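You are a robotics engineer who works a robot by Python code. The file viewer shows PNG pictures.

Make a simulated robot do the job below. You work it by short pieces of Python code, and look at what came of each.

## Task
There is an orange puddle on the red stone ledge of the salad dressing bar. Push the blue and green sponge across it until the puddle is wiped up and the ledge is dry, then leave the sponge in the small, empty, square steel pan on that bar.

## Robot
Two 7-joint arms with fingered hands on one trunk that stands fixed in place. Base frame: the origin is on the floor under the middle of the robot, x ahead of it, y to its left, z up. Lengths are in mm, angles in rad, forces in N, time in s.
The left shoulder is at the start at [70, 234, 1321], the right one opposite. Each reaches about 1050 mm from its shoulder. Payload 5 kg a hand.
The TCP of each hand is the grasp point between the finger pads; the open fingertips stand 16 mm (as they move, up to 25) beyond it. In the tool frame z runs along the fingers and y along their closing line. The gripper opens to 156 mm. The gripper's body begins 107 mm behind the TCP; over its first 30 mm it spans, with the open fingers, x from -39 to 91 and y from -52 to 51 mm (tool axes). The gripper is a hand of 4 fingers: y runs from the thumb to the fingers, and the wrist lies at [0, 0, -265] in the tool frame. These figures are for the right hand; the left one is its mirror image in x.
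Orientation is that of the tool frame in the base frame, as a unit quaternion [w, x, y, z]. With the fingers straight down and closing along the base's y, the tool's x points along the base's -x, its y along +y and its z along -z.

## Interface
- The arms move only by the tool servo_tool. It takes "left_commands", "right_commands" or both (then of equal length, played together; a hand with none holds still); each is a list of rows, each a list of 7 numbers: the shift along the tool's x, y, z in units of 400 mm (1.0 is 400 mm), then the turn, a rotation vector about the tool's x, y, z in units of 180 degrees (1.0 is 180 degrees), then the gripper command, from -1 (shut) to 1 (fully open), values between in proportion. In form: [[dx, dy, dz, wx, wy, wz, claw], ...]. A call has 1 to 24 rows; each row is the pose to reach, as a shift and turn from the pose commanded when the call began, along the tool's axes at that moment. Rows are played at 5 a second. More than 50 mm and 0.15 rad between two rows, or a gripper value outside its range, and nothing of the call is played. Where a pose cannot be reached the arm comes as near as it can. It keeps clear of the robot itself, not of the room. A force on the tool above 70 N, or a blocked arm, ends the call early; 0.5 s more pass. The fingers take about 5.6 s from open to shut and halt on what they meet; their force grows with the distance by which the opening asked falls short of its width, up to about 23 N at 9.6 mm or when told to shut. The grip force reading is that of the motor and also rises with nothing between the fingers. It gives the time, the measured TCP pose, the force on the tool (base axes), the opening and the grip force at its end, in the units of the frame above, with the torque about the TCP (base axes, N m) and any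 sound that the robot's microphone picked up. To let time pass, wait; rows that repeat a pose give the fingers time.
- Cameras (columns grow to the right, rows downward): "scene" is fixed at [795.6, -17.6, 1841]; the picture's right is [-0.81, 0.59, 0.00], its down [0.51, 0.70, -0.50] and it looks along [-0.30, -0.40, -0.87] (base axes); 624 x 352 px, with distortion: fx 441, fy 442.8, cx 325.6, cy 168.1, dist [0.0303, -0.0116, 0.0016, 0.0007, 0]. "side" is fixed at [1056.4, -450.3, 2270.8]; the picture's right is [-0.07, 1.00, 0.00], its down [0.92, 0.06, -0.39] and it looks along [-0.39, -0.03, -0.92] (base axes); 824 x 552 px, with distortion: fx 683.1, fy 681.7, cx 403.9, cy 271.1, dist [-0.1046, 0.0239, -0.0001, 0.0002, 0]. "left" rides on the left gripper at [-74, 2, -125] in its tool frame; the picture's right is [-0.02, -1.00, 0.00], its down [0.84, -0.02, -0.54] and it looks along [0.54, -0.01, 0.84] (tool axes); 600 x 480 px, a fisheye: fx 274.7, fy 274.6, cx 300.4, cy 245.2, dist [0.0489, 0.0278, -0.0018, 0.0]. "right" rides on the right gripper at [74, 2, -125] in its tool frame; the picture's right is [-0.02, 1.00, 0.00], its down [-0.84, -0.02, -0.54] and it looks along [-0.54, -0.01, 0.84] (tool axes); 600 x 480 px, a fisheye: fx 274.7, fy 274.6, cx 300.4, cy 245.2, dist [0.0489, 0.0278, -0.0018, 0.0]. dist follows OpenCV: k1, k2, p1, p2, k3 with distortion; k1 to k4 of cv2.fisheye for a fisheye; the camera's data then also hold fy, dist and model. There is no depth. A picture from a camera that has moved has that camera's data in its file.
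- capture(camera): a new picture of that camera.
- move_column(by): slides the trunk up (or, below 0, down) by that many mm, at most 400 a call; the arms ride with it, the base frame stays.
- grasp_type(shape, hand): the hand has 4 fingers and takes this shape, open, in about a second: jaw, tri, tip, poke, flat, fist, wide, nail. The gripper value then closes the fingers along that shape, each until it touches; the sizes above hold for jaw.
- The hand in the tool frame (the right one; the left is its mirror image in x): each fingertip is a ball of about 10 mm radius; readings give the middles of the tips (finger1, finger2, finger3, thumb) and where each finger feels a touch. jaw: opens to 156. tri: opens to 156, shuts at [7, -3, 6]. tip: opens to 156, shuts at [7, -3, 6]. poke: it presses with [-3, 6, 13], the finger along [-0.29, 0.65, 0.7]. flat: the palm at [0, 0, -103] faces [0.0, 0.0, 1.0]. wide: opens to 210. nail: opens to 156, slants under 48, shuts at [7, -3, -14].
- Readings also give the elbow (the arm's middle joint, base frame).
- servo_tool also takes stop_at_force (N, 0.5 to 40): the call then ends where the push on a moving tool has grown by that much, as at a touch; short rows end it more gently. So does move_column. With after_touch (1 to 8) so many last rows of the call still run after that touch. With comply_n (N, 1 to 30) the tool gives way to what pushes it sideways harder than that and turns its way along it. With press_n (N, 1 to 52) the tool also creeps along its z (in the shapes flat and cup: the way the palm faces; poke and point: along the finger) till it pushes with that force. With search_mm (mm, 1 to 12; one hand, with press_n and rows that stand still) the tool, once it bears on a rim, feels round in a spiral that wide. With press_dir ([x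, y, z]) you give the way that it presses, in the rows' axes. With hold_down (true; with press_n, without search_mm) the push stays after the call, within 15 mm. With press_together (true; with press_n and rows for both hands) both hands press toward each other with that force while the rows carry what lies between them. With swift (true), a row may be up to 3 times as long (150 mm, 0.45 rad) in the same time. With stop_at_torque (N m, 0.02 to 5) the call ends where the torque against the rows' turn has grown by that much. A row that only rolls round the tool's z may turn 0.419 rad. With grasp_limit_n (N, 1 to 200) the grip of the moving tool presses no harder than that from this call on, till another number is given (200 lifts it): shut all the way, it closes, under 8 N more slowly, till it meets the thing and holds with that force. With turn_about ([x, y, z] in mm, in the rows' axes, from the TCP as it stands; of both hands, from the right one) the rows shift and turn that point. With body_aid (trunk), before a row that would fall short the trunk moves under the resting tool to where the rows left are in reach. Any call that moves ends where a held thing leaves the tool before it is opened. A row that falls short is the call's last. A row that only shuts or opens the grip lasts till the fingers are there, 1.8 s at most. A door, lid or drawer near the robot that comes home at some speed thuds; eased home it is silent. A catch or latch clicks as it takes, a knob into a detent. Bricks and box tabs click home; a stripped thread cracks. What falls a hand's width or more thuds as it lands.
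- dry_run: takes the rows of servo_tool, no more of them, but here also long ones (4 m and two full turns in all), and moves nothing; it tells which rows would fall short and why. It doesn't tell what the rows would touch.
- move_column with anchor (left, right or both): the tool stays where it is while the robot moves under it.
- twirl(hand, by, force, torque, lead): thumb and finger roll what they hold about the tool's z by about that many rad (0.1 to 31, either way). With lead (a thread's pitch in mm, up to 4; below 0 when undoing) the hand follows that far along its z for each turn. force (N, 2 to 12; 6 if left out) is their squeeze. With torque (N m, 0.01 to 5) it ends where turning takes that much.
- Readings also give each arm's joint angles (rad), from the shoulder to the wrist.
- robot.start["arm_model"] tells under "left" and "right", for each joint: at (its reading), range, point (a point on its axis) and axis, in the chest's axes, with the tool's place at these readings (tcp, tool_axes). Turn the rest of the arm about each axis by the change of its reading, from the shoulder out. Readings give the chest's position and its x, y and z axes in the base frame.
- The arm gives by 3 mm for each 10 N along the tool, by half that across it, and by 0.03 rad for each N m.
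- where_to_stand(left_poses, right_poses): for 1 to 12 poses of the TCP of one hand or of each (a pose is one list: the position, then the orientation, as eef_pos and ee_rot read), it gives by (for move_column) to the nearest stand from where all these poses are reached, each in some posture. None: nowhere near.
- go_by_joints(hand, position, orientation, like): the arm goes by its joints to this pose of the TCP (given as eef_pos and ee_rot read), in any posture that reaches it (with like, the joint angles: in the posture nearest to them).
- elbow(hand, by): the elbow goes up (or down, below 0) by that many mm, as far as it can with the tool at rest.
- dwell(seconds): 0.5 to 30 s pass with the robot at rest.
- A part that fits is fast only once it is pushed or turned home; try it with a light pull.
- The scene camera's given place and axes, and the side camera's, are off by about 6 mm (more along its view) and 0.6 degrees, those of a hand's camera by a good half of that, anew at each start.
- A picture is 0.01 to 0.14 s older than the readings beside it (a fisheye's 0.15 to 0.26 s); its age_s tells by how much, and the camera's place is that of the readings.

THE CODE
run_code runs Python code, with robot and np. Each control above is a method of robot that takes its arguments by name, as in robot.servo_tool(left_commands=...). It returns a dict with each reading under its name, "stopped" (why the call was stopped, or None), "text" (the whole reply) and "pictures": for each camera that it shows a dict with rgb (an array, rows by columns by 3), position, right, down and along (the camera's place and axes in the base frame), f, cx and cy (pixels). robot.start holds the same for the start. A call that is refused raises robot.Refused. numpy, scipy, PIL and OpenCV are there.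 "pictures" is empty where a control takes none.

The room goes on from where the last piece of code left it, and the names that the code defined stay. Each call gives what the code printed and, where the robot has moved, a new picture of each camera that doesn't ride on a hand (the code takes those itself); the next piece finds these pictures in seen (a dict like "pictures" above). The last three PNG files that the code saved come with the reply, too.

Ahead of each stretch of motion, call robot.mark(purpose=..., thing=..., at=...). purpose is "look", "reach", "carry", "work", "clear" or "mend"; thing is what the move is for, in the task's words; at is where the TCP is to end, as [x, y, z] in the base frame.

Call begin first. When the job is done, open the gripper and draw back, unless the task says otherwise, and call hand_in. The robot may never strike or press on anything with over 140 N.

Request:
begin()

```text
The code runs in /workdir/runs/start0.
t: 0.0
left_eef_pos: [612.4, -59.7, 1184.4]
left_ee_rot: [0.0, 0.0, 1.0, 0.0]
left_force: [1.0, -0.3, 0.2]
left_ft_torque: [0.01, -0.02, 0.01]
left_opening: 155.8
left_finger_force: 0.0
left_shape: jaw
left_fingertips: [[-22.2, 88.4, 6.3], [21.5, 88.1, 6.1], [22.0, -87.5, 6.6], [-21.6, -88.0, 5.8]]
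left_joint angles: [1.806, 0.3, -1.606, 1.265, -1.367, 1.67, -0.6]
left_elbow: [407.3, 303.7, 1400.3]
right_eef_pos: [269.1, -364.7, 1250.0]
right_ee_rot: [0.0, -0.001, 1.0, -0.001]
right_force: [0.4, -0.1, 1.0]
right_ft_torque: [0.0, 0.02, 0.07]
right_opening: 155.8
right_finger_force: 0.2
right_shape: jaw
right_fingertips: [[21.6, 87.4, 5.9], [-22.5, 87.1, 6.1], [-21.0, -86.5, 6.1], [21.5, -86.8, 5.8]]
right_joint angles: [1.391, 2.126, -0.841, 2.384, -1.07, 1.881, 1.943]
right_elbow: [-88.9, -544.5, 1371.7]
trunk travel left (down, up): [-707.0, 233.0]
chest position: [1.0, 0.3, 1320.0]
chest axes: [[1.0, 0.0, -0.0001], [0.0, 1.0, 0.0002], [0.0001, -0.0002, 1.0]]
at 0 s; pictures: scene, side
```

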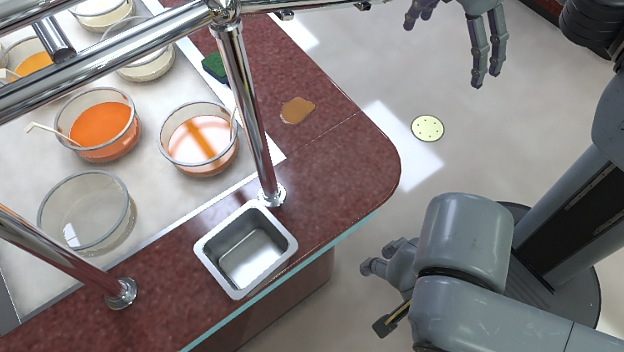

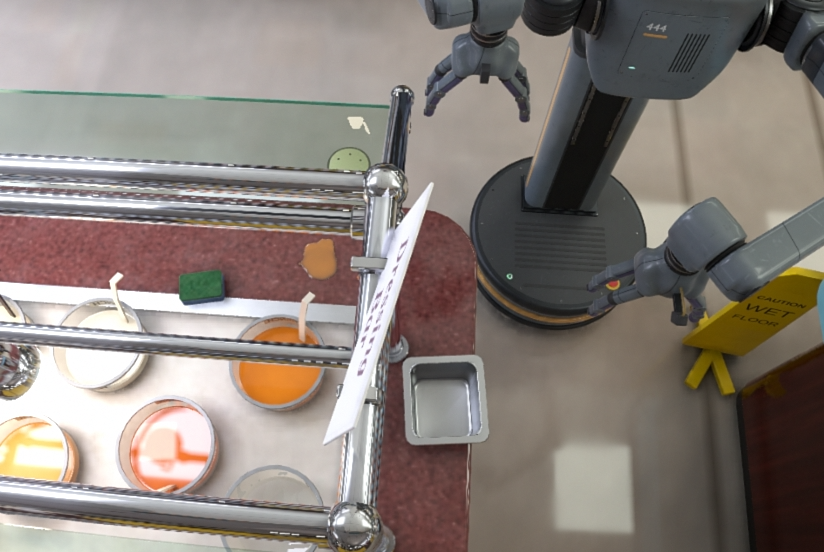

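```python
import cv2, json
from PIL import Image
print(robot.start.keys())
print(robot.start['arm_model'])
P={}
for c in ['scene','side','left','right']:
    r=robot.capture(camera=c)
    P[c]=r['pictures'][c]
    print(c,{k:v for k,v in P[c].items() if k!='rgb'})
def save(p,name,s=2,crop=None):
    im=p['rgb'] if isinstance(p,dict) else p
    if crop: im=im[crop[1]:crop[3],crop[0]:crop[2]]
    im=cv2.resize(np.ascontiguousarray(im),None,fx=s,fy=s,interpolation=cv2.INTER_CUBIC)
    Image.fromarray(im).save(name)
save(P['scene'],'scene.png',2.5);save(P['left'],'left.png',2);save(P['right'],'right.png',2)
P0=P
```

```text
dict_keys(['stopped', 'text', 't', 'left_eef_pos', 'left_ee_rot', 'left_force', 'left_ft_torque', 'left_opening', 'left_finger_force', 'left_shape', 'left_fingertips', 'left_joint angles', 'left_elbow', 'right_eef_pos', 'right_ee_rot', 'right_force', 'right_ft_torque', 'right_opening', 'right_finger_force', 'right_shape', 'right_fingertips', 'right_joint angles', 'right_elbow', 'trunk travel left (down, up)', 'chest position', 'chest axes', 'pictures', 'arm_model'])
{'left': {'at': [1.80589, 0.30037, -1.60588, 1.26501, -1.36659, 1.67098, -0.59987], 'range': [[-1.15192, 2.96706], [-0.40143, 2.56563], [-2.56563, 2.56563], [0.03491, 2.51327], [-2.86234, 2.86234], [-2.00713, 2.00713], [-3.00197, 3.00197]], 'point': [[69.8, 157.2, 0.1], [69.8, 233.8, 0.0], [167.8, 265.0, 23.5], [406.0, 306.5, 79.4], [508.1, 214.1, 99.6], [613.5, -60.2, 128.4], [613.5, -60.2, 73.4]], 'axis': [[0.0, -1.0, 0.0002], [-0.233, 0.0002, 0.9725], [-0.9289, -0.296, -0.2225], [0.2228, 0.0333, -0.9743], [-0.5616, 0.8213, -0.1003], [0.8255, 0.5645, -0.0001], [-0.0001, 0.0003, 1.0]], 'slides': [False, False, False, False, False, False, False], 'tcp': [613.5, -60.2, -136.2], 'tool_axes': [[-1.0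, 0.0001, -0.0001], [0.0001, 1.0, -0.0003], [0.0001, -0.0003, -1.0]]}, 'right': {'at': [1.39173, 2.12546, -0.84195, 2.38395, -1.07058, 1.88129, 1.94273], 'range': [[-1.15192, 2.96706], [-0.40143, 2.56563], [-2.56563, 2.56563], [0.03491, 2.51327], [-2.86234, 2.86234], [-2.00713, 2.00713], [-3.00197, 3.00197]], 'point': [[69.8, -156.7, 0.1], [69.8, -233.3, 0.1], [15.2, -323.0, 10.0], [-87.9, -544.9, 50.9], [38.0, -526.5, 107.2], [268.1, -363.4, 194.6], [268.1, -363.5, 139.6]], 'axis': [[0.0, -1.0, 0.0002], [-0.178, -0.0002, -0.984], [-0.5182, -0.8501, 0.0939], [-0.4244, 0.3509, 0.8347], [0.8867, 0.3477, 0.3047], [-0.3644, 0.9312, -0.0023], [0.0, -0.0024, -1.0]], 'slides': [False, False, False, False, False, False, False], 'tcp': [268.1, -364.0, -70.0], 'tool_axes': [[-1.0, -0.001, 0.0], [-0.001, 1.0, -0.0024], [0.0, -0.0024, -1.0]]}}
scene {'position': array([ 795.6,  -17.6, 1841. ]), 'right': array([-0.8057,  0.5923,  0.    ]), 'down': array([ 0.5132,  0.6981, -0.4993]), 'along': array([-0.2957, -0.4023, -0.8665]), 'f': 441.0, 'cx': 325.6, 'cy': 168.1, 'fy': 442.8, 'dist': array([ 0.0303, -0.0116,  0.0016,  0.0007,  0.    ]), 'model': 'radial', 'age_s': 0.096}
side {'position': array([1056.4, -450.3, 2270.8]), 'right': array([-0.0677,  0.9977,  0.    ]), 'down': array([ 0.9175,  0.0623, -0.3927]), 'along': array([-0.3918, -0.0266, -0.9197]), 'f': 683.1, 'cx': 403.9, 'cy': 271.1, 'fy': 681.7, 'dist': array([-1.046e-01,  2.390e-02, -1.000e-04,  2.000e-04,  0.000e+00]), 'model': 'radial', 'age_s': 0.104}
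left {'position': array([ 688.8,  -58.3, 1308.5]), 'right': array([ 0.0238, -0.9997, -0.0011]), 'down': array([-0.8393, -0.0206,  0.5432]), 'along': array([-0.5431, -0.012 , -0.8396]), 'f': 274.7, 'cx': 300.4, 'cy': 245.2, 'fy': 274.6, 'dist': array([ 0.0489,  0.0278, -0.0018,  0.    ]), 'model': 'fisheye', 'age_s': 0.216}
right {'position': array([ 195.3, -363.7, 1375.1]), 'right': array([ 0.0225,  0.9997, -0.0032]), 'down': array([ 0.8389, -0.0172,  0.5441]), 'along': array([ 0.5439, -0.0149, -0.8391]), 'f': 274.7, 'cx': 300.4, 'cy': 245.2, 'fy': 274.6, 'dist': array([ 0.0489,  0.0278, -0.0018,  0.    ]), 'model': 'fisheye', 'age_s': 0.194}
at 0 s; pictures: scene.png, left.png, right.png
```

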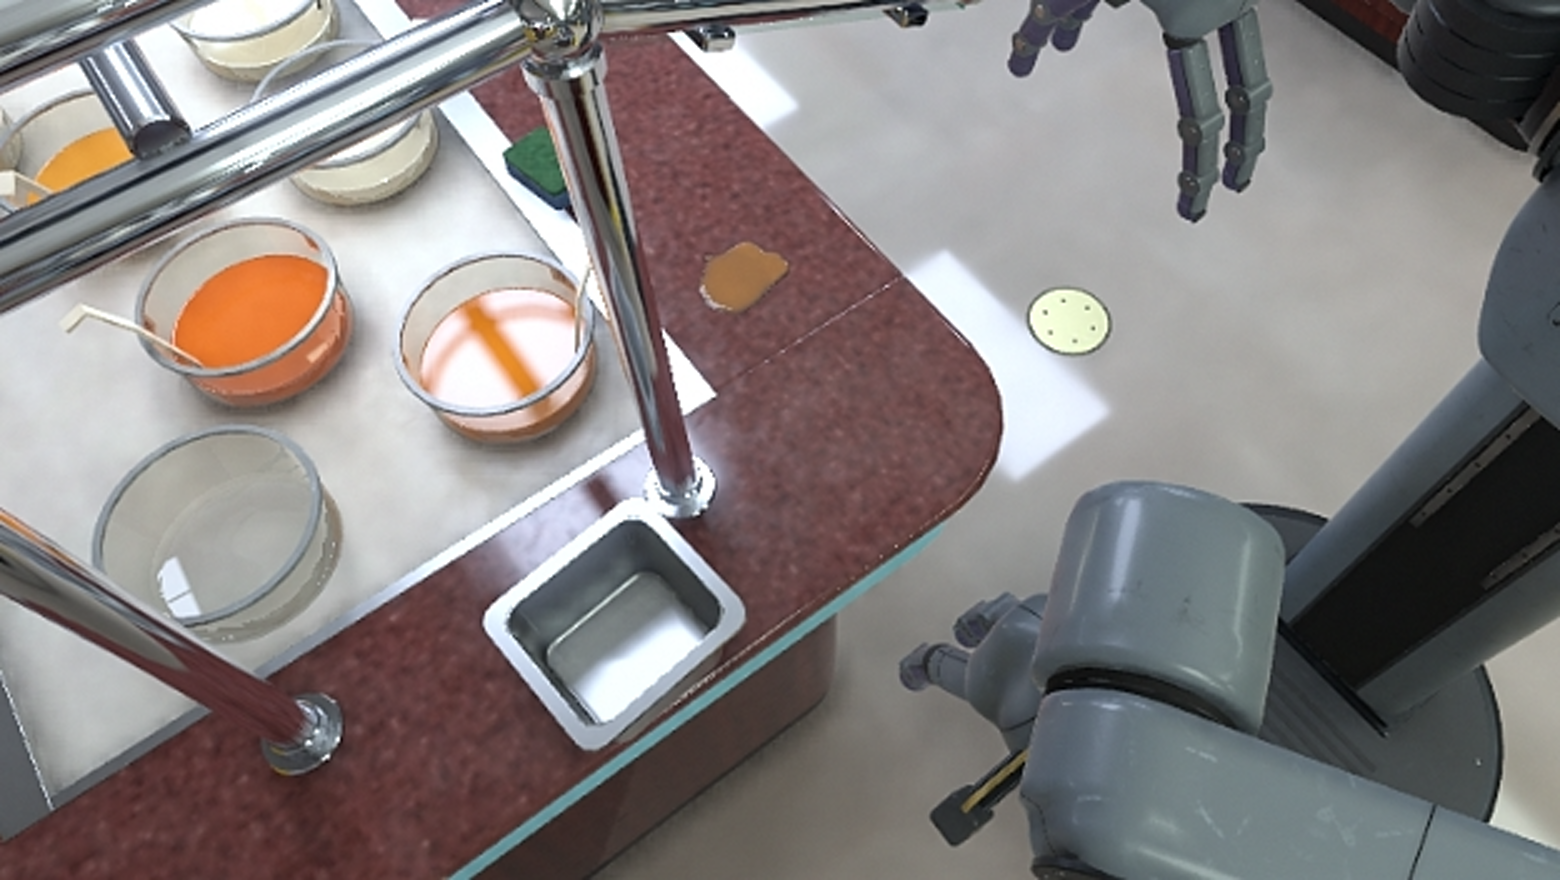

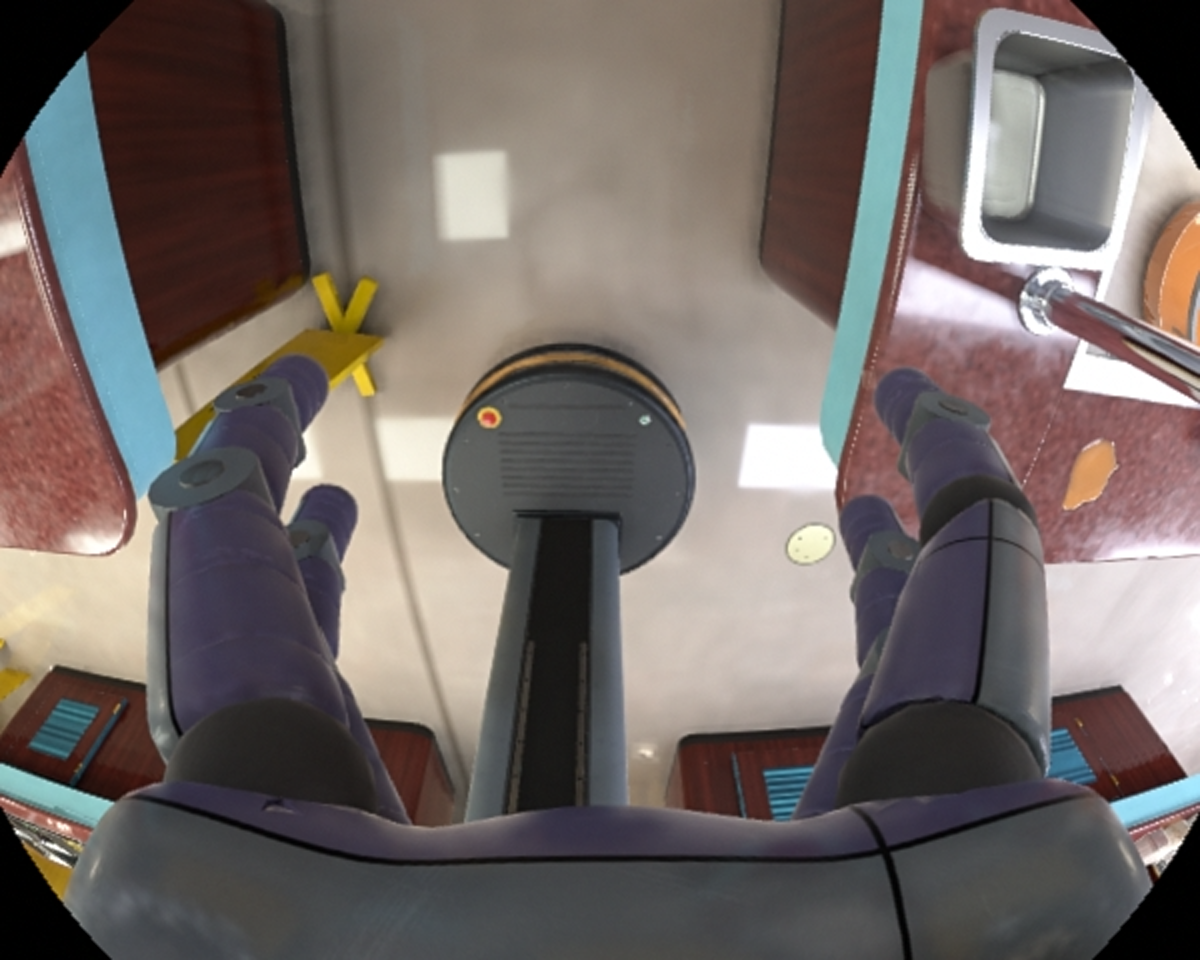

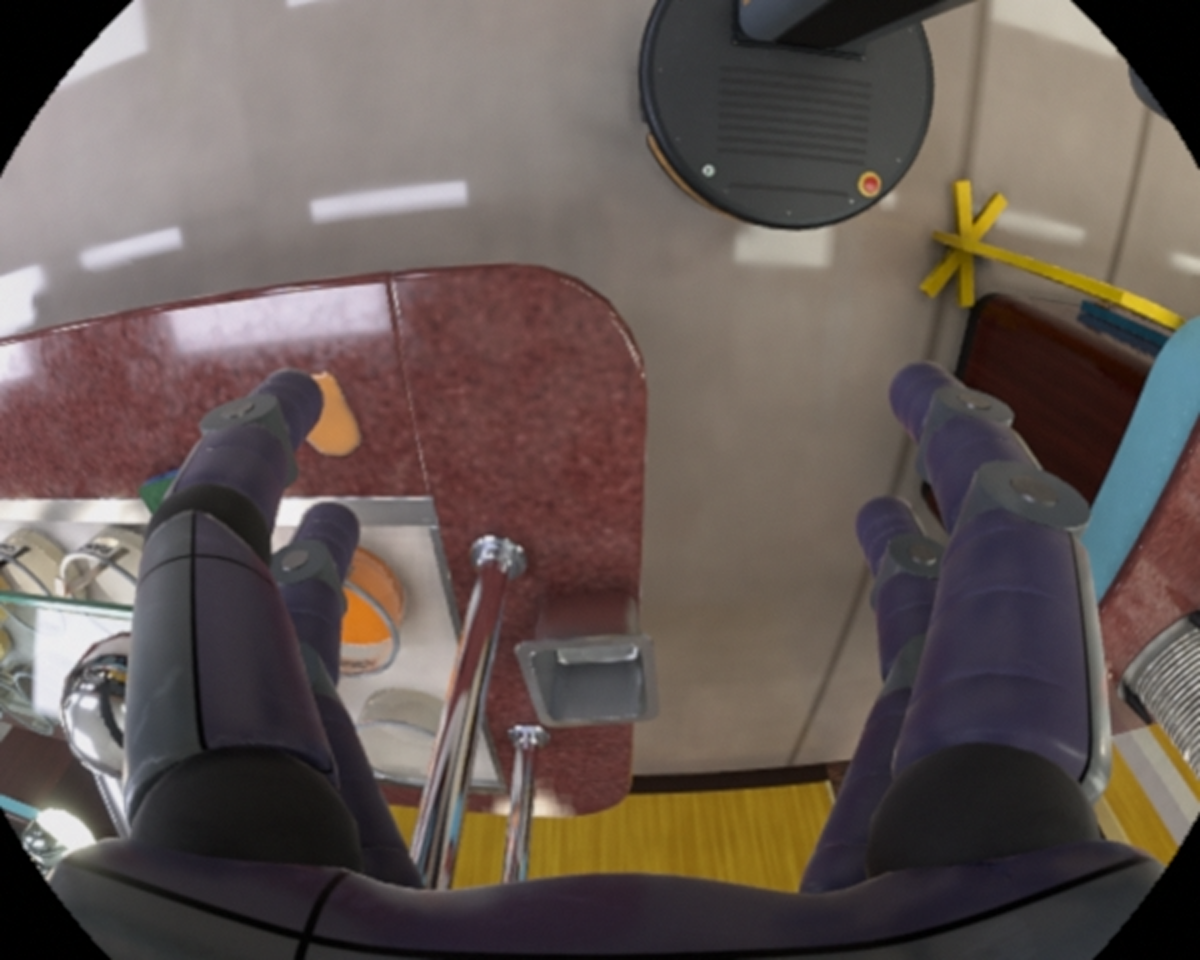

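```python
save(P['side'],'side.png',2)
save(P['side'],'side_c.png',6,(160,215,380,335))
save(P['scene'],'scene_c.png',7,(180,30,340,140))
```

```text
at 0 s; pictures: side.png, side_c.png, scene_c.png
```

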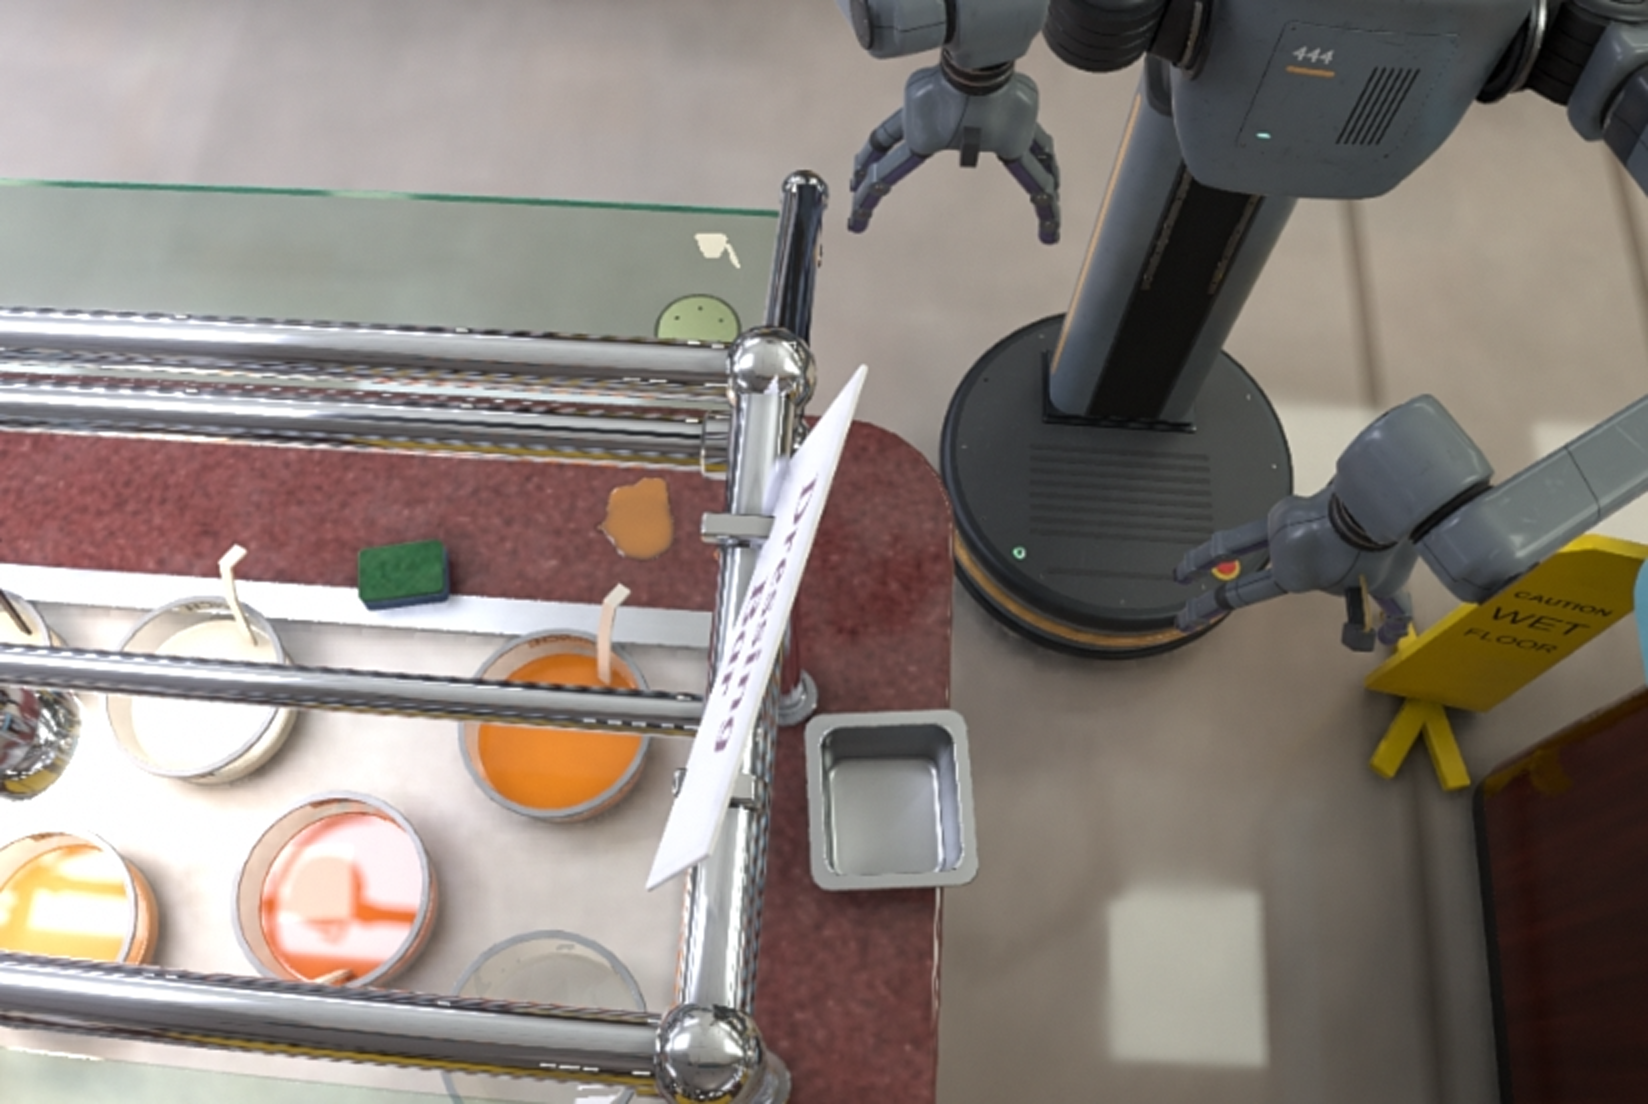

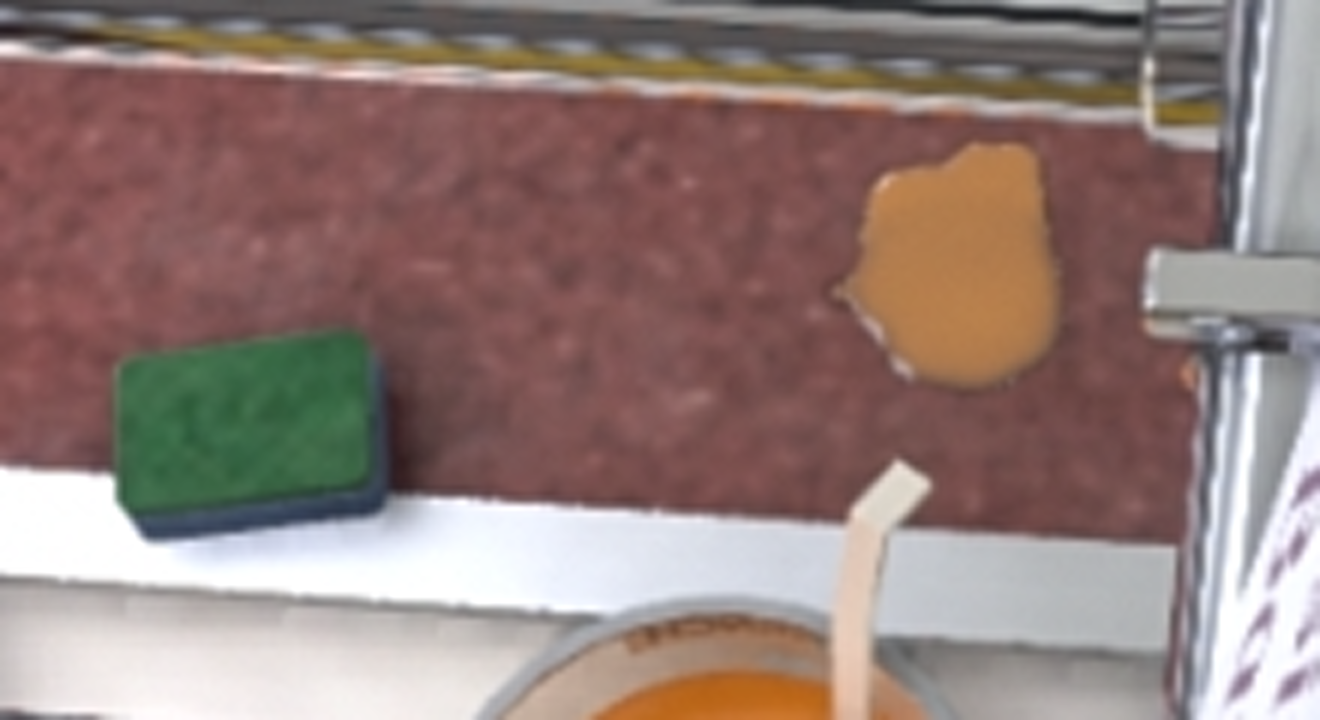

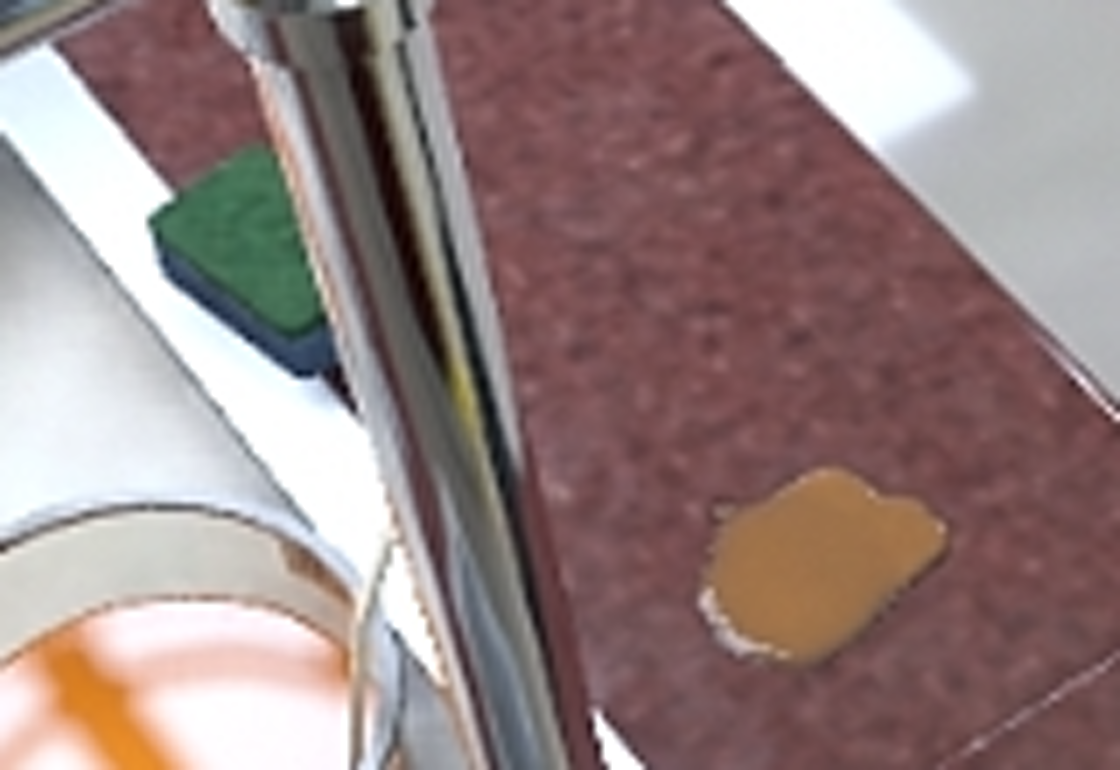

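```python
def ray(p,u,v):
    K=np.array([[p['f'],0,p['cx']],[0,p['fy'],p['cy']],[0,0,1.]])
    pt=np.array([[[u,v]]],float)
    if p['model']=='fisheye': n=cv2.fisheye.undistortPoints(pt,K,np.array(p['dist'],float))[0,0]
    else: n=cv2.undistortPoints(pt,K,np.array(p['dist'],float))[0,0]
    d=n[0]*p['right']+n[1]*p['down']+p['along']
    return np.array(p['position'],float),d/np.linalg.norm(d)
def proj(p,X):
    X=np.atleast_2d(np.array(X,float))-p['position']
    C=np.stack([X@p['right'],X@p['down'],X@p['along']],1)
    K=np.array([[p['f'],0,p['cx']],[0,p['fy'],p['cy']],[0,0,1.]])
    if p['model']=='fisheye':
        r=np.hypot(C[:,0],C[:,1]);th=np.arctan2(r,C[:,2]);k=p['dist']
        td=th*(1+k[0]*th**2+k[1]*th**4+k[2]*th**6+k[3]*th**8)
        return np.stack([p['cx']+p['f']*td*C[:,0]/r,p['cy']+p['fy']*td*C[:,1]/r],1)
    return cv2.projectPoints(C,np.zeros(3),np.zeros(3),K,np.array(p['dist'],float))[0][:,0]
def onz(p,u,v,z):
    o,d=ray(p,u,v);return o+d*(z-o[2])/d[2]
def tri(*obs):
    A=np.zeros((3,3));b=np.zeros(3);R=[]
    for p,u,v in obs:
        o,d=ray(p,u,v);M=np.eye(3)-np.outer(d,d);A+=M;b+=M@o;R.append((o,M))
    X=np.linalg.solve(A,b)
    return X.round(1),[round(float(np.linalg.norm(M@(X-o))),1) for o,M in R]
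def px(u,v,s,c=(0,0)): return ((u+.5)/s-.5+c[0],(v+.5)/s-.5+c[1])
sc,sd,L,R=P['scene'],P['side'],P['left'],P['right']
def S(u,v):return (sc,*px(u,v,2.5))
def D(u,v):return (sd,*px(u,v,2))
def Sc(u,v):return (sc,*px(u,v,7,(180,30)))
def Dc(u,v):return (sd,*px(u,v,6,(160,215)))
def Lf(u,v):return (L,*px(u,v,2))
def Rt(u,v):return (R,*px(u,v,2))
np.set_printoptions(suppress=True,precision=3)
print('puddle corner',tri(Sc(945,535),Dc(1030,148)), tri(Sc(945,535),Dc(1030,148),Rt(329,373),Lf(1066,508)))
print('puddle corner2',tri(Sc(830,468),Dc(882,180)))
print('puddle spike',tri(Sc(718,512),Dc(838,290)))
print('sponge top far-left',tri(Sc(150,222),Dc(125,512)))
print('sponge top far-right',tri(Sc(290,335),Dc(370,485)))
print('sponge bot far-right',tri(Sc(303,378),Dc(383,512)))
print('well corner',tri(S(717,397),Rt(432,497),Lf(1064,388)))
print('seam edge',tri(S(903,277),Rt(388,274)))
print('post base',tri(S(680,487),Rt(498,556),Lf(1045,300),D(790,697)))
print('pan c1',tri(S(637,497),D(808,715),Rt(515,642)))
print('pan c2',tri(S(750,610),D(965,709),Rt(653,634),Lf(960,262)))
print('pan c3',tri(S(588,755),D(980,884),Rt(657,719),Lf(980,5)))
print('pan c4',tri(S(480,620),D(812,892),Rt(540,727)))
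print('drain',tri(S(1069,320),D(697,330),Lf(810,543)))
print('ball',tri(S(560,10),D(770,368)))
print('tips r', proj(sd,[[269-22,-364.7+88,1244],[269+22,-364.7+88,1244],[269+22,-364.7-88,1244],[269-22,-364.7-88,1244]])*2+.5)
print('tips r', proj(sc,[[269-22,-364.7+88,1244],[269+22,-364.7+88,1244],[269+22,-364.7-88,1244],[269-22,-364.7-88,1244]])*2.5+.75)
print('tips l', proj(sd,[[612.4-22,-59.7-88,1178],[612.4+22,-59.7-88,1178]])*2+.5)
print('tips l', proj(sc,[[612.4-22,-59.7-88,1178],[612.4+22,-59.7-88,1178]])*2.5+.75)
print('guard arm end',tri(D(805,188),Rt(100,695)))
```

```text
puddle corner (array([ 363.6, -668.5,  829.8]), [8.5, 8.5]) (array([ 374.6, -662.2,  846.9]), [12.4, 6.5, 4.7, 3.8])
puddle corner2 (array([ 381.8, -724.8,  830.4]), [8.2, 8.2])
puddle spike (array([ 428.9, -736.9,  825.6]), [7.0, 7.0])
sponge top far-left (array([ 549.3, -987.9,  855. ]), [7.6, 7.6])
sponge top far-right (array([ 533.1, -896.1,  857.3]), [7.4, 7.4])
sponge bot far-right (array([ 532.5, -898.6,  827.5]), [7.7, 7.7])
well corner (array([ 532. , -563.5,  854.5]), [8.8, 7.8, 6.9])
seam edge (array([ 276. , -564.6,  865.4]), [4.1, 4.1])
post base (array([ 624.2, -498.8,  849.8]), [13.1, 7.0, 3.5, 9.0])
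pan c1 (array([ 674. , -472.4,  947.5]), [11.4, 7.0, 6.0])
pan c2 (array([ 656. , -315.7,  951.7]), [10.7, 9.2, 5.9, 5.1])
pan c3 (array([ 828.5, -298.4,  949.3]), [13.3, 9.0, 10.0, 4.6])
pan c4 (array([ 845.8, -456.7,  949.4]), [17.4, 10.2, 10.3])
drain (array([-397.4, -774.1,  -58.5]), [24.0, 13.6, 10.8])
ball (array([ 593.6, -507.2, 1435.4]), [21.8, 21.8])
tips r [[1053.627  189.89 ]
 [1054.138  228.482]
 [ 862.252  216.862]
 [ 864.641  178.495]]
tips r [[1222.769  188.064]
 [1178.312  216.85 ]
 [1010.434   72.099]
 [1053.536   47.84 ]]
tips l [[1191.391  566.122]
 [1193.467  613.413]]
tips l [[956.692 638.846]
 [901.364 680.262]]
guard arm end (array([ 306.9, -506.9, 1307.8]), [4.6, 4.6])
at 0 s; pictures: none, as the robot has not moved
```

```python
def crop(p,c,s): return cv2.resize(np.ascontiguousarray(p['rgb'][c[1]:c[3],c[0]:c[2]]),None,fx=s,fy=s,interpolation=cv2.INTER_CUBIC)
a=np.vstack([crop(sd,(380,70,540,130),8),crop(sd,(570,270,730,330),8)]);Image.fromarray(a).save('a.png')
b=np.vstack([crop(sc,(350,0,510,100),8),crop(sc,(340,230,500,290),8)]);Image.fromarray(b).save('b.png')
save(R,'c.png',4,(0,120,340,450))
```

```text
at 0 s; pictures: a.png, b.png, c.png
```

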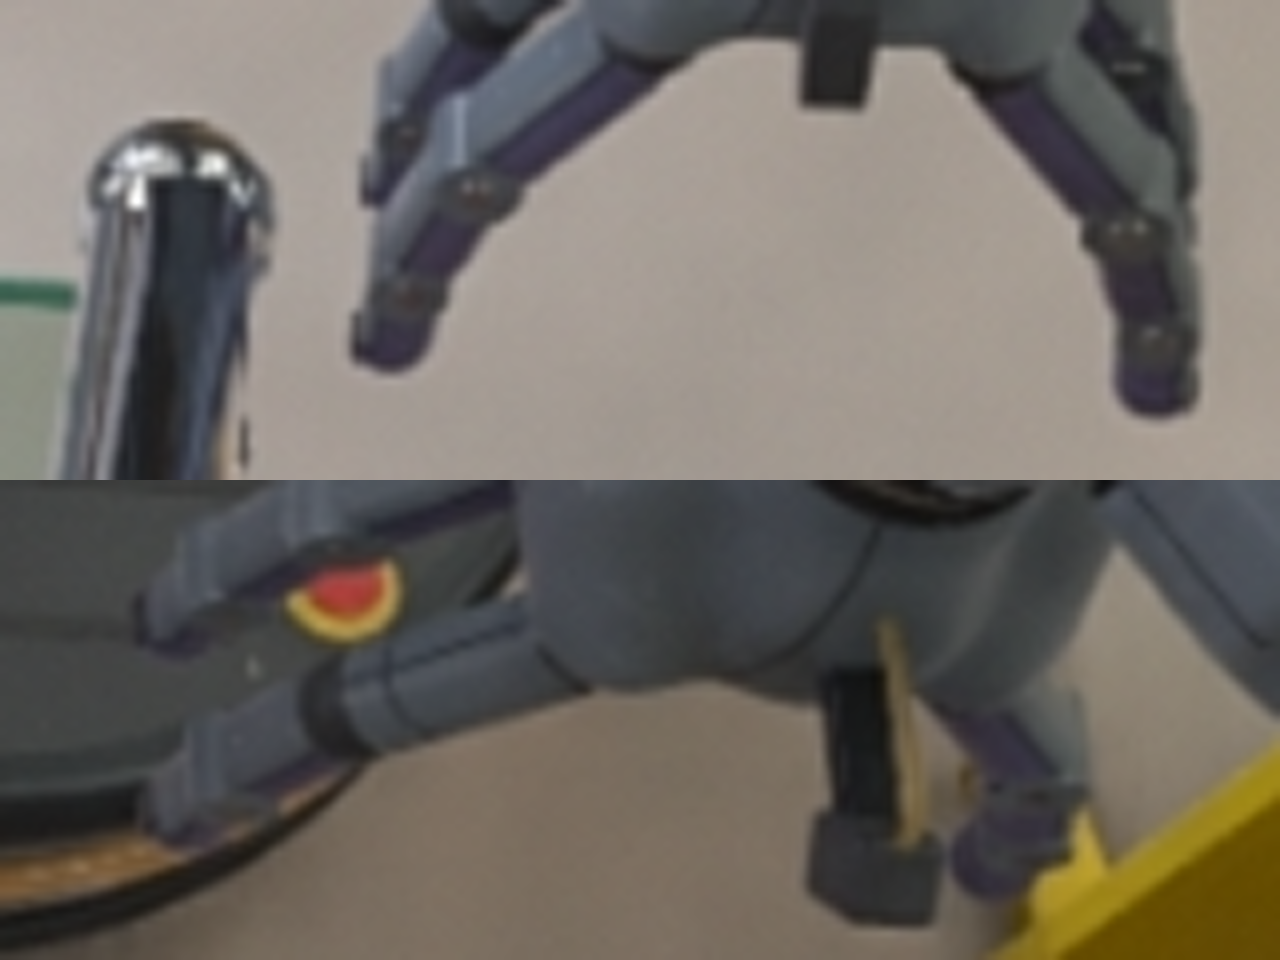

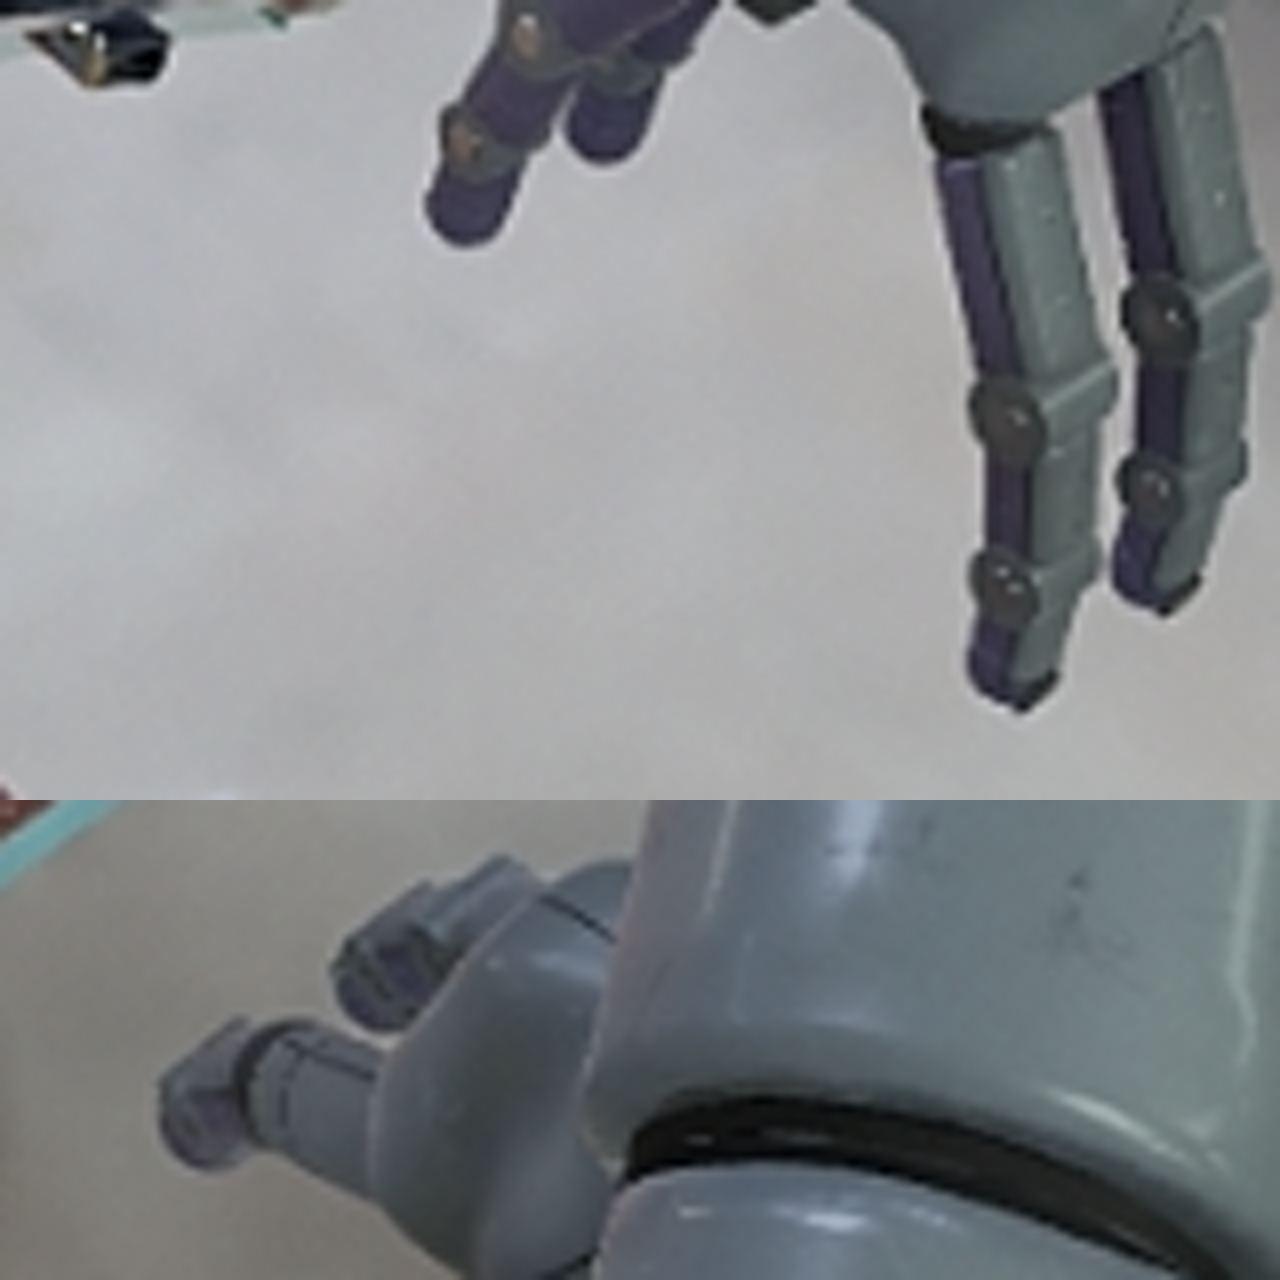

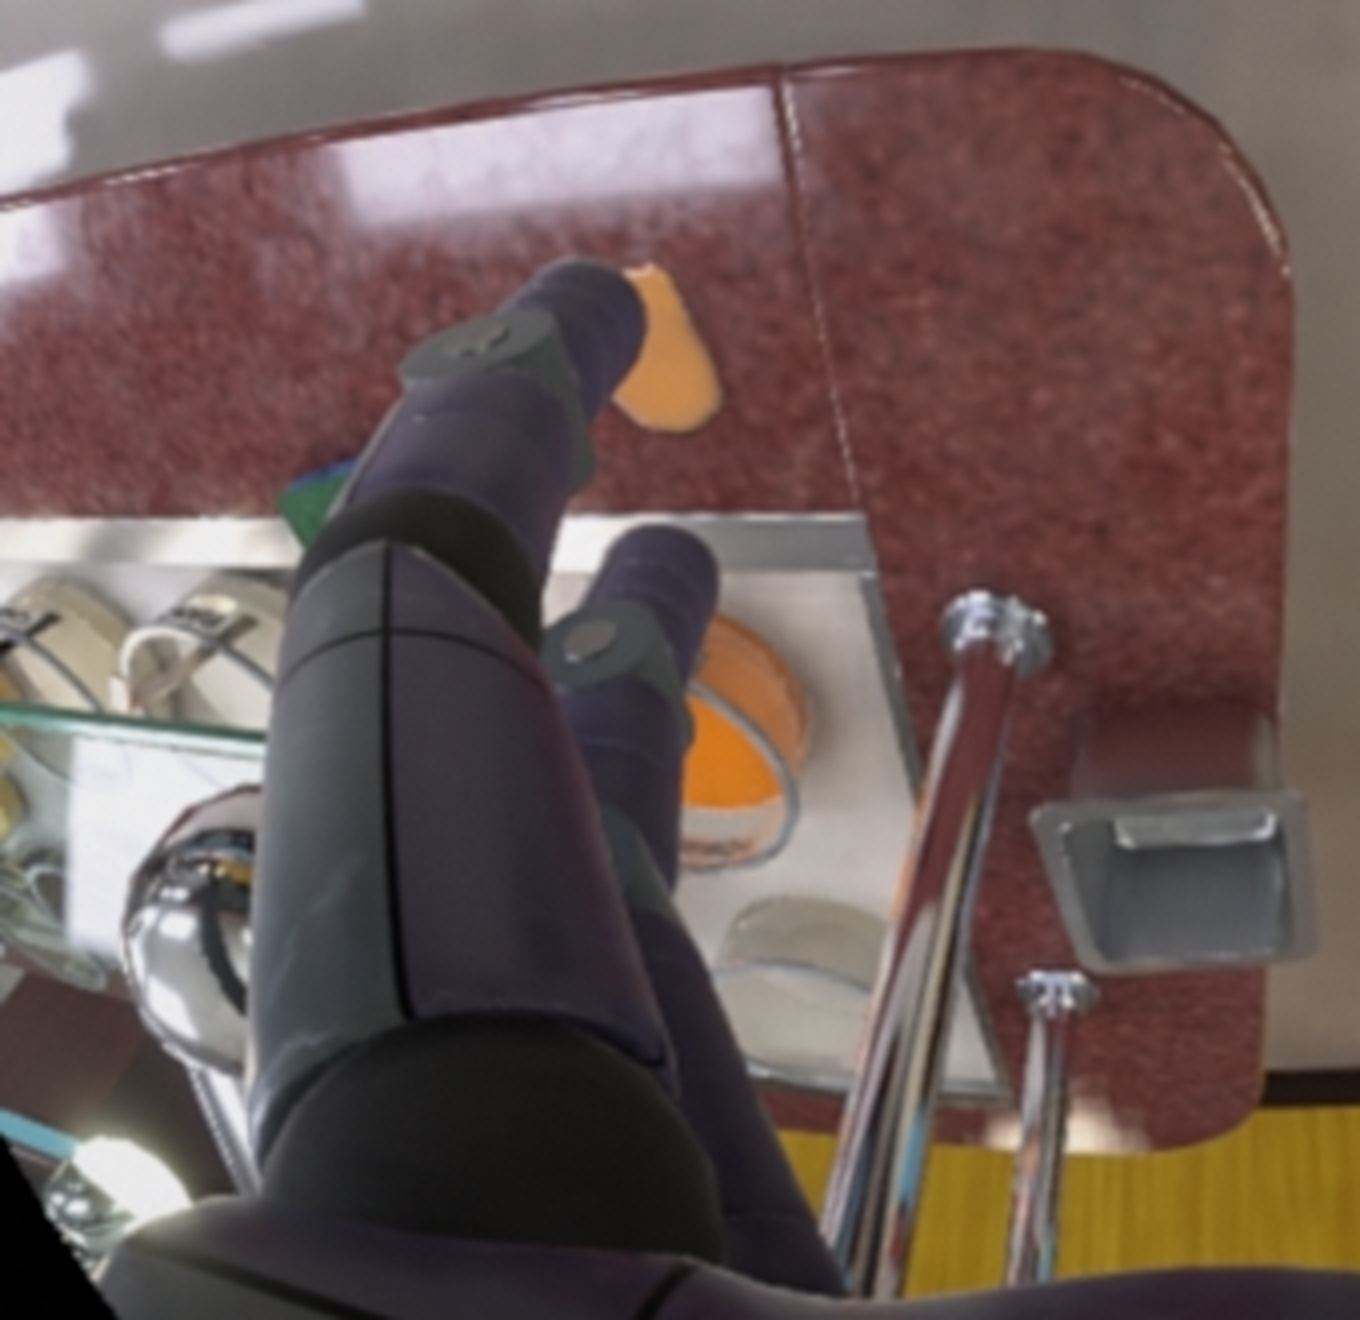

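```python
from scipy.spatial.transform import Rotation as Rot
from scipy.optimize import least_squares
def q2R(q): return Rot.from_quat([q[1],q[2],q[3],q[0]]).as_matrix()
def R2q(M):
    q=Rot.from_matrix(M).as_quat();return [float(q[3]),float(q[0]),float(q[1]),float(q[2])]
st=robot.start
tr=np.array(st['right_eef_pos'])+np.array(st['right_fingertips'])@q2R(st['right_ee_rot']).T
tl=np.array(st['left_eef_pos'])+np.array(st['left_fingertips'])@q2R(st['left_ee_rot']).T
print(tr,tl)
def Rc(u,v):return (R,*px(u,v,4,(0,120)))
known=[(tr[1],(sd,*px(1155,378,8,(380,70)))),(tr[2],(sd,*px(392,335,8,(380,70)))),
(tr[1],(sc,*px(1010,665,8,(350,0)))),(tr[0],(sc,*px(1155,570,8,(350,0)))),(tr[2],(sc,*px(467,205,8,(350,0)))),(tr[3],(sc,*px(605,123,8,(350,0)))),
(tl[2],(sd,*px(178,618-480,8,(570,270)))),(tl[3],(sd,*px(183,808-480,8,(570,270)))),(tl[0],(sd,*px(992,860-480,8,(570,270)))),
(tl[2],(sc,*px(382,983-800,8,(340,230)))),(tl[3],(sc,*px(208,1120-800,8,(340,230)))),
(tr[3],Rc(580,322)),(tr[2],Rc(662,580)),(tr[0],Rt(923,396)),(tr[1],Rt(884,525)),
(tl[0],Lf(297,386)),(tl[1],Lf(328,513)),(tl[3],Lf(908,400)),(tl[2],Lf(869,524))]
feats={'pc1':[Sc(945,535),Dc(1030,150),Rc(660,265),Lf(1066,508)],
'pc2':[Sc(830,468),Dc(882,180)],'spike':[Sc(718,512),Dc(838,290)],
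'sp_fl':[Sc(150,222),Dc(125,512)],'sp_fr':[Sc(290,335),Dc(370,485)],'sp_frb':[Sc(303,378),Dc(383,512)],
'sp_nl':[Dc(118,360),Rc(277,497)],
'well':[S(717,397),Rc(862,514),Lf(1064,388)],'seam':[S(903,277),Rc(778,68)],
'post':[S(680,487),Rc(997,635),Lf(1045,300),D(790,697)],
'p1':[S(637,500),D(810,718),Rc(1032,812)],'p2':[S(746,610),D(962,713),Rc(1303,793),Lf(965,256)],
'p3':[S(588,750),D(975,880),Rc(1312,955),Lf(984,13)],'p4':[S(484,621),D(817,887),Rc(1085,970)],
'drain':[S(1069,320),D(697,333),Lf(810,543)],
'estop':[D(1226,567),Lf(489,417),Rt(869,184)],'led':[D(1019,552),Lf(644,420),Rt(708,171)],
'post2':[S(303,733),Rc(1057,995)]}
cams=[sc,sd,L,R]
def adj(p,x):
    q=dict(p);M=Rot.from_rotvec(x[3:]).as_matrix()
    q['position']=p['position']+x[:3]
    for k in['right','down','along']:q[k]=M@p[k]
    return q
idx=lambda p:[i for i,c in enumerate(cams) if c is p][0]
names=list(feats)
x0=np.concatenate([np.zeros(24)]+[tri(*feats[n])[0] for n in names])
def res(x):
    C=[adj(c,x[6*i:6*i+6]) for i,c in enumerate(cams)];r=[]
    for i in range(4):
        s=1 if i<2 else .55
        r+=list(x[6*i:6*i+3]/(5*s))+list(x[6*i+3:6*i+6]/(.008*s))
    for X,(p,u,v) in known: r+=list((proj(C[idx(p)],X)[0]-[u,v])/(0.8 if idx(p)<2 else 2.5))
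    Z={}
    for j,n in enumerate(names):
        X=x[24+3*j:27+3*j];Z[n]=X[2]
        for p,u,v in feats[n]: r+=list((proj(C[idx(p)],X)[0]-[u,v])/0.7)
    r+=[Z['drain']/2]+[(Z[n]-Z['pc1'])/2 for n in['pc2','spike','well','seam','sp_frb']]+[(Z[n]-Z['p1'])/1 for n in['p2','p3','p4']]
    return np.array(r)
so=least_squares(res,x0,loss='soft_l1',x_scale='jac')
print(so.x[:24].reshape(4,6),np.abs(so.fun).max(),np.sqrt((so.fun**2).mean()))
for j,n in enumerate(names):print(n,so.x[24+3*j:27+3*j].round(1))
CX=so.x[:24].reshape(4,6).copy()
sc2,sd2,L2,R2=[adj(c,CX[i]) for i,c in enumerate(cams)]
```

```text
[[ 247.325 -277.355 1243.925]
 [ 291.426 -277.568 1243.726]
 [ 290.273 -451.17  1244.073]
 [ 247.774 -451.554 1244.374]] [[ 634.6   28.7 1178.1]
 [ 590.9   28.4 1178.3]
 [ 590.4 -147.2 1177.8]
 [ 634.  -147.7 1178.6]]
[[-2.481 -1.084  0.385 -0.002 -0.016 -0.002]
 [-6.156  3.287 -0.631  0.003  0.001  0.002]
 [ 0.351  1.268  4.529 -0.001  0.002  0.002]
 [ 0.276 -1.488 -2.397  0.003  0.007  0.015]] 3.320739618764689 0.7376705388797283
pc1 [ 377.3 -657.9  849.8]
pc2 [ 394.3 -713.2  850.1]
spike [ 442.  -723.6  849.8]
sp_fl [ 560.3 -968.8  879.9]
sp_fr [ 544.2 -879.   882. ]
sp_frb [ 543.1 -882.7  850.3]
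sp_nl [ 501.6 -982.7  878.7]
well [ 535.9 -566.2  849.9]
seam [ 279.4 -571.7  848.6]
post [ 625.6 -495.6  852. ]
p1 [ 677.1 -466.7  949.3]
p2 [ 660.  -316.2  949.9]
p3 [ 824.9 -298.6  949.1]
p4 [ 842.7 -448.2  948.9]
drain [-347.8 -752.8   -0.2]
estop [183.9 172.6 253.4]
led [ 186.6 -162.5  261.6]
post2 [1023.6 -494.9  856. ]
at 0 s; pictures: none, as the robot has not moved
```

```python
def ortho(p,z,xr=(250,650),yr=(-1080,-520),s=2):
    xs=np.arange(xr[0],xr[1],1/s);ys=np.arange(yr[0],yr[1],1/s)
    Y,X=np.meshgrid(ys,xs)
    uv=proj(p,np.stack([X.ravel(),Y.ravel(),np.full(X.size,z)],1)).astype(np.float32)
    im=cv2.remap(np.ascontiguousarray(p['rgb']),uv[:,0].reshape(X.shape),uv[:,1].reshape(X.shape),cv2.INTER_CUBIC)
    return im
def grid(im,xr=(250,650),yr=(-1080,-520),s=2,step=50):
    im=im.copy()
    for x in range(int(np.ceil(xr[0]/step))*step,xr[1],step):
        cv2.putText(im,str(x),(0,int((x-xr[0])*s)+4),0,.45,(255,255,0),1)
        for y in range(int(np.ceil(yr[0]/step))*step,yr[1],step):
            cv2.drawMarker(im,(int((y-yr[0])*s),int((x-xr[0])*s)),(0,255,255),0,7)
    for y in range(int(np.ceil(yr[0]/step))*step,yr[1],step): cv2.putText(im,str(y),(int((y-yr[0])*s)-20,12),0,.45,(255,255,0),1)
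    return im
Image.fromarray(grid(ortho(sd2,850))).save('a.png')
Image.fromarray(grid(ortho(sc2,850))).save('b.png')
for u,v in[(115,357),(365,326),(375,485),(122,517)]: print('sponge',onz(sd2,*Dc(u,v)[1:],880))
def c2(o): return ([sc2,sd2,L2,R2][idx(o[0])],o[1],o[2])
def tri2(*o): return tri(*[c2(k) for k in o])
print('guard end',tri2((sd,*px(180,205,8,(380,70))),Rc(265,930)))
print('ball',tri2(S(560,10),D(770,368)))
print('glass corner',tri2((sd,*px(150,295,8,(380,70))),(sc,*px(285,25,8,(350,0)))))
# glass lower edge: line along y
for o in [D(20,182),D(400,196),D(770,213),Rc(5,712),Rc(260,742)]:
    oo,d=ray(*c2(o));print(oo,d,[ (oo+d*(z-oo[2])/d[2]).round() for z in(1250,1280,1300)])
print('ladle',tri2(Dc(915,470),Sc(400,510)), tri2(Dc(865,525),Sc(390,545)))
print('bowl',tri2(D(555,722),S(494,333)))
```

```text
sponge [ 499.987 -984.662  880.   ]
sponge [ 480.782 -892.624  880.   ]
sponge [ 543.345 -877.8    880.   ]
sponge [ 562.729 -969.372  880.   ]
guard end (array([ 307.7, -498.4, 1306.6]), [1.0, 1.0])
ball (array([ 596.8, -500.7, 1444. ]), [25.9, 25.9])
glass corner (array([ 302.8, -506.3, 1266.5]), [1.2, 1.2])
[1050.244 -447.013 2270.169] [-0.503 -0.536 -0.678] [array([  293., -1254.,  1250.]), array([  315., -1230.,  1280.]), array([  330., -1214.,  1300.])]
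[1050.244 -447.013 2270.169] [-0.565 -0.32  -0.761] [array([ 293., -876., 1250.]), array([ 315., -863., 1280.]), array([ 330., -855., 1300.])]
[1050.244 -447.013 2270.169] [-0.596 -0.067 -0.8  ] [array([ 290., -532., 1250.]), array([ 313., -529., 1280.]), array([ 328., -528., 1300.])]
[ 195.576 -365.188 1372.703] [ 0.397 -0.845 -0.358] [array([ 332., -655., 1250.]), array([ 298., -584., 1280.]), array([ 276., -537., 1300.])]
[ 195.576 -365.188 1372.703] [ 0.507 -0.729 -0.46 ] [array([ 331., -559., 1250.]), array([ 298., -512., 1280.]), array([ 276., -480., 1300.])]
ladle (array([ 589.1, -652.2, 1041.3]), [4.7, 4.7]) (array([ 591.1, -674.2,  998.2]), [2.4, 2.4])
bowl (array([ 690.8, -728.2,  913.2]), [1.0, 1.0])
at 0 s; pictures: a.png, b.png
```

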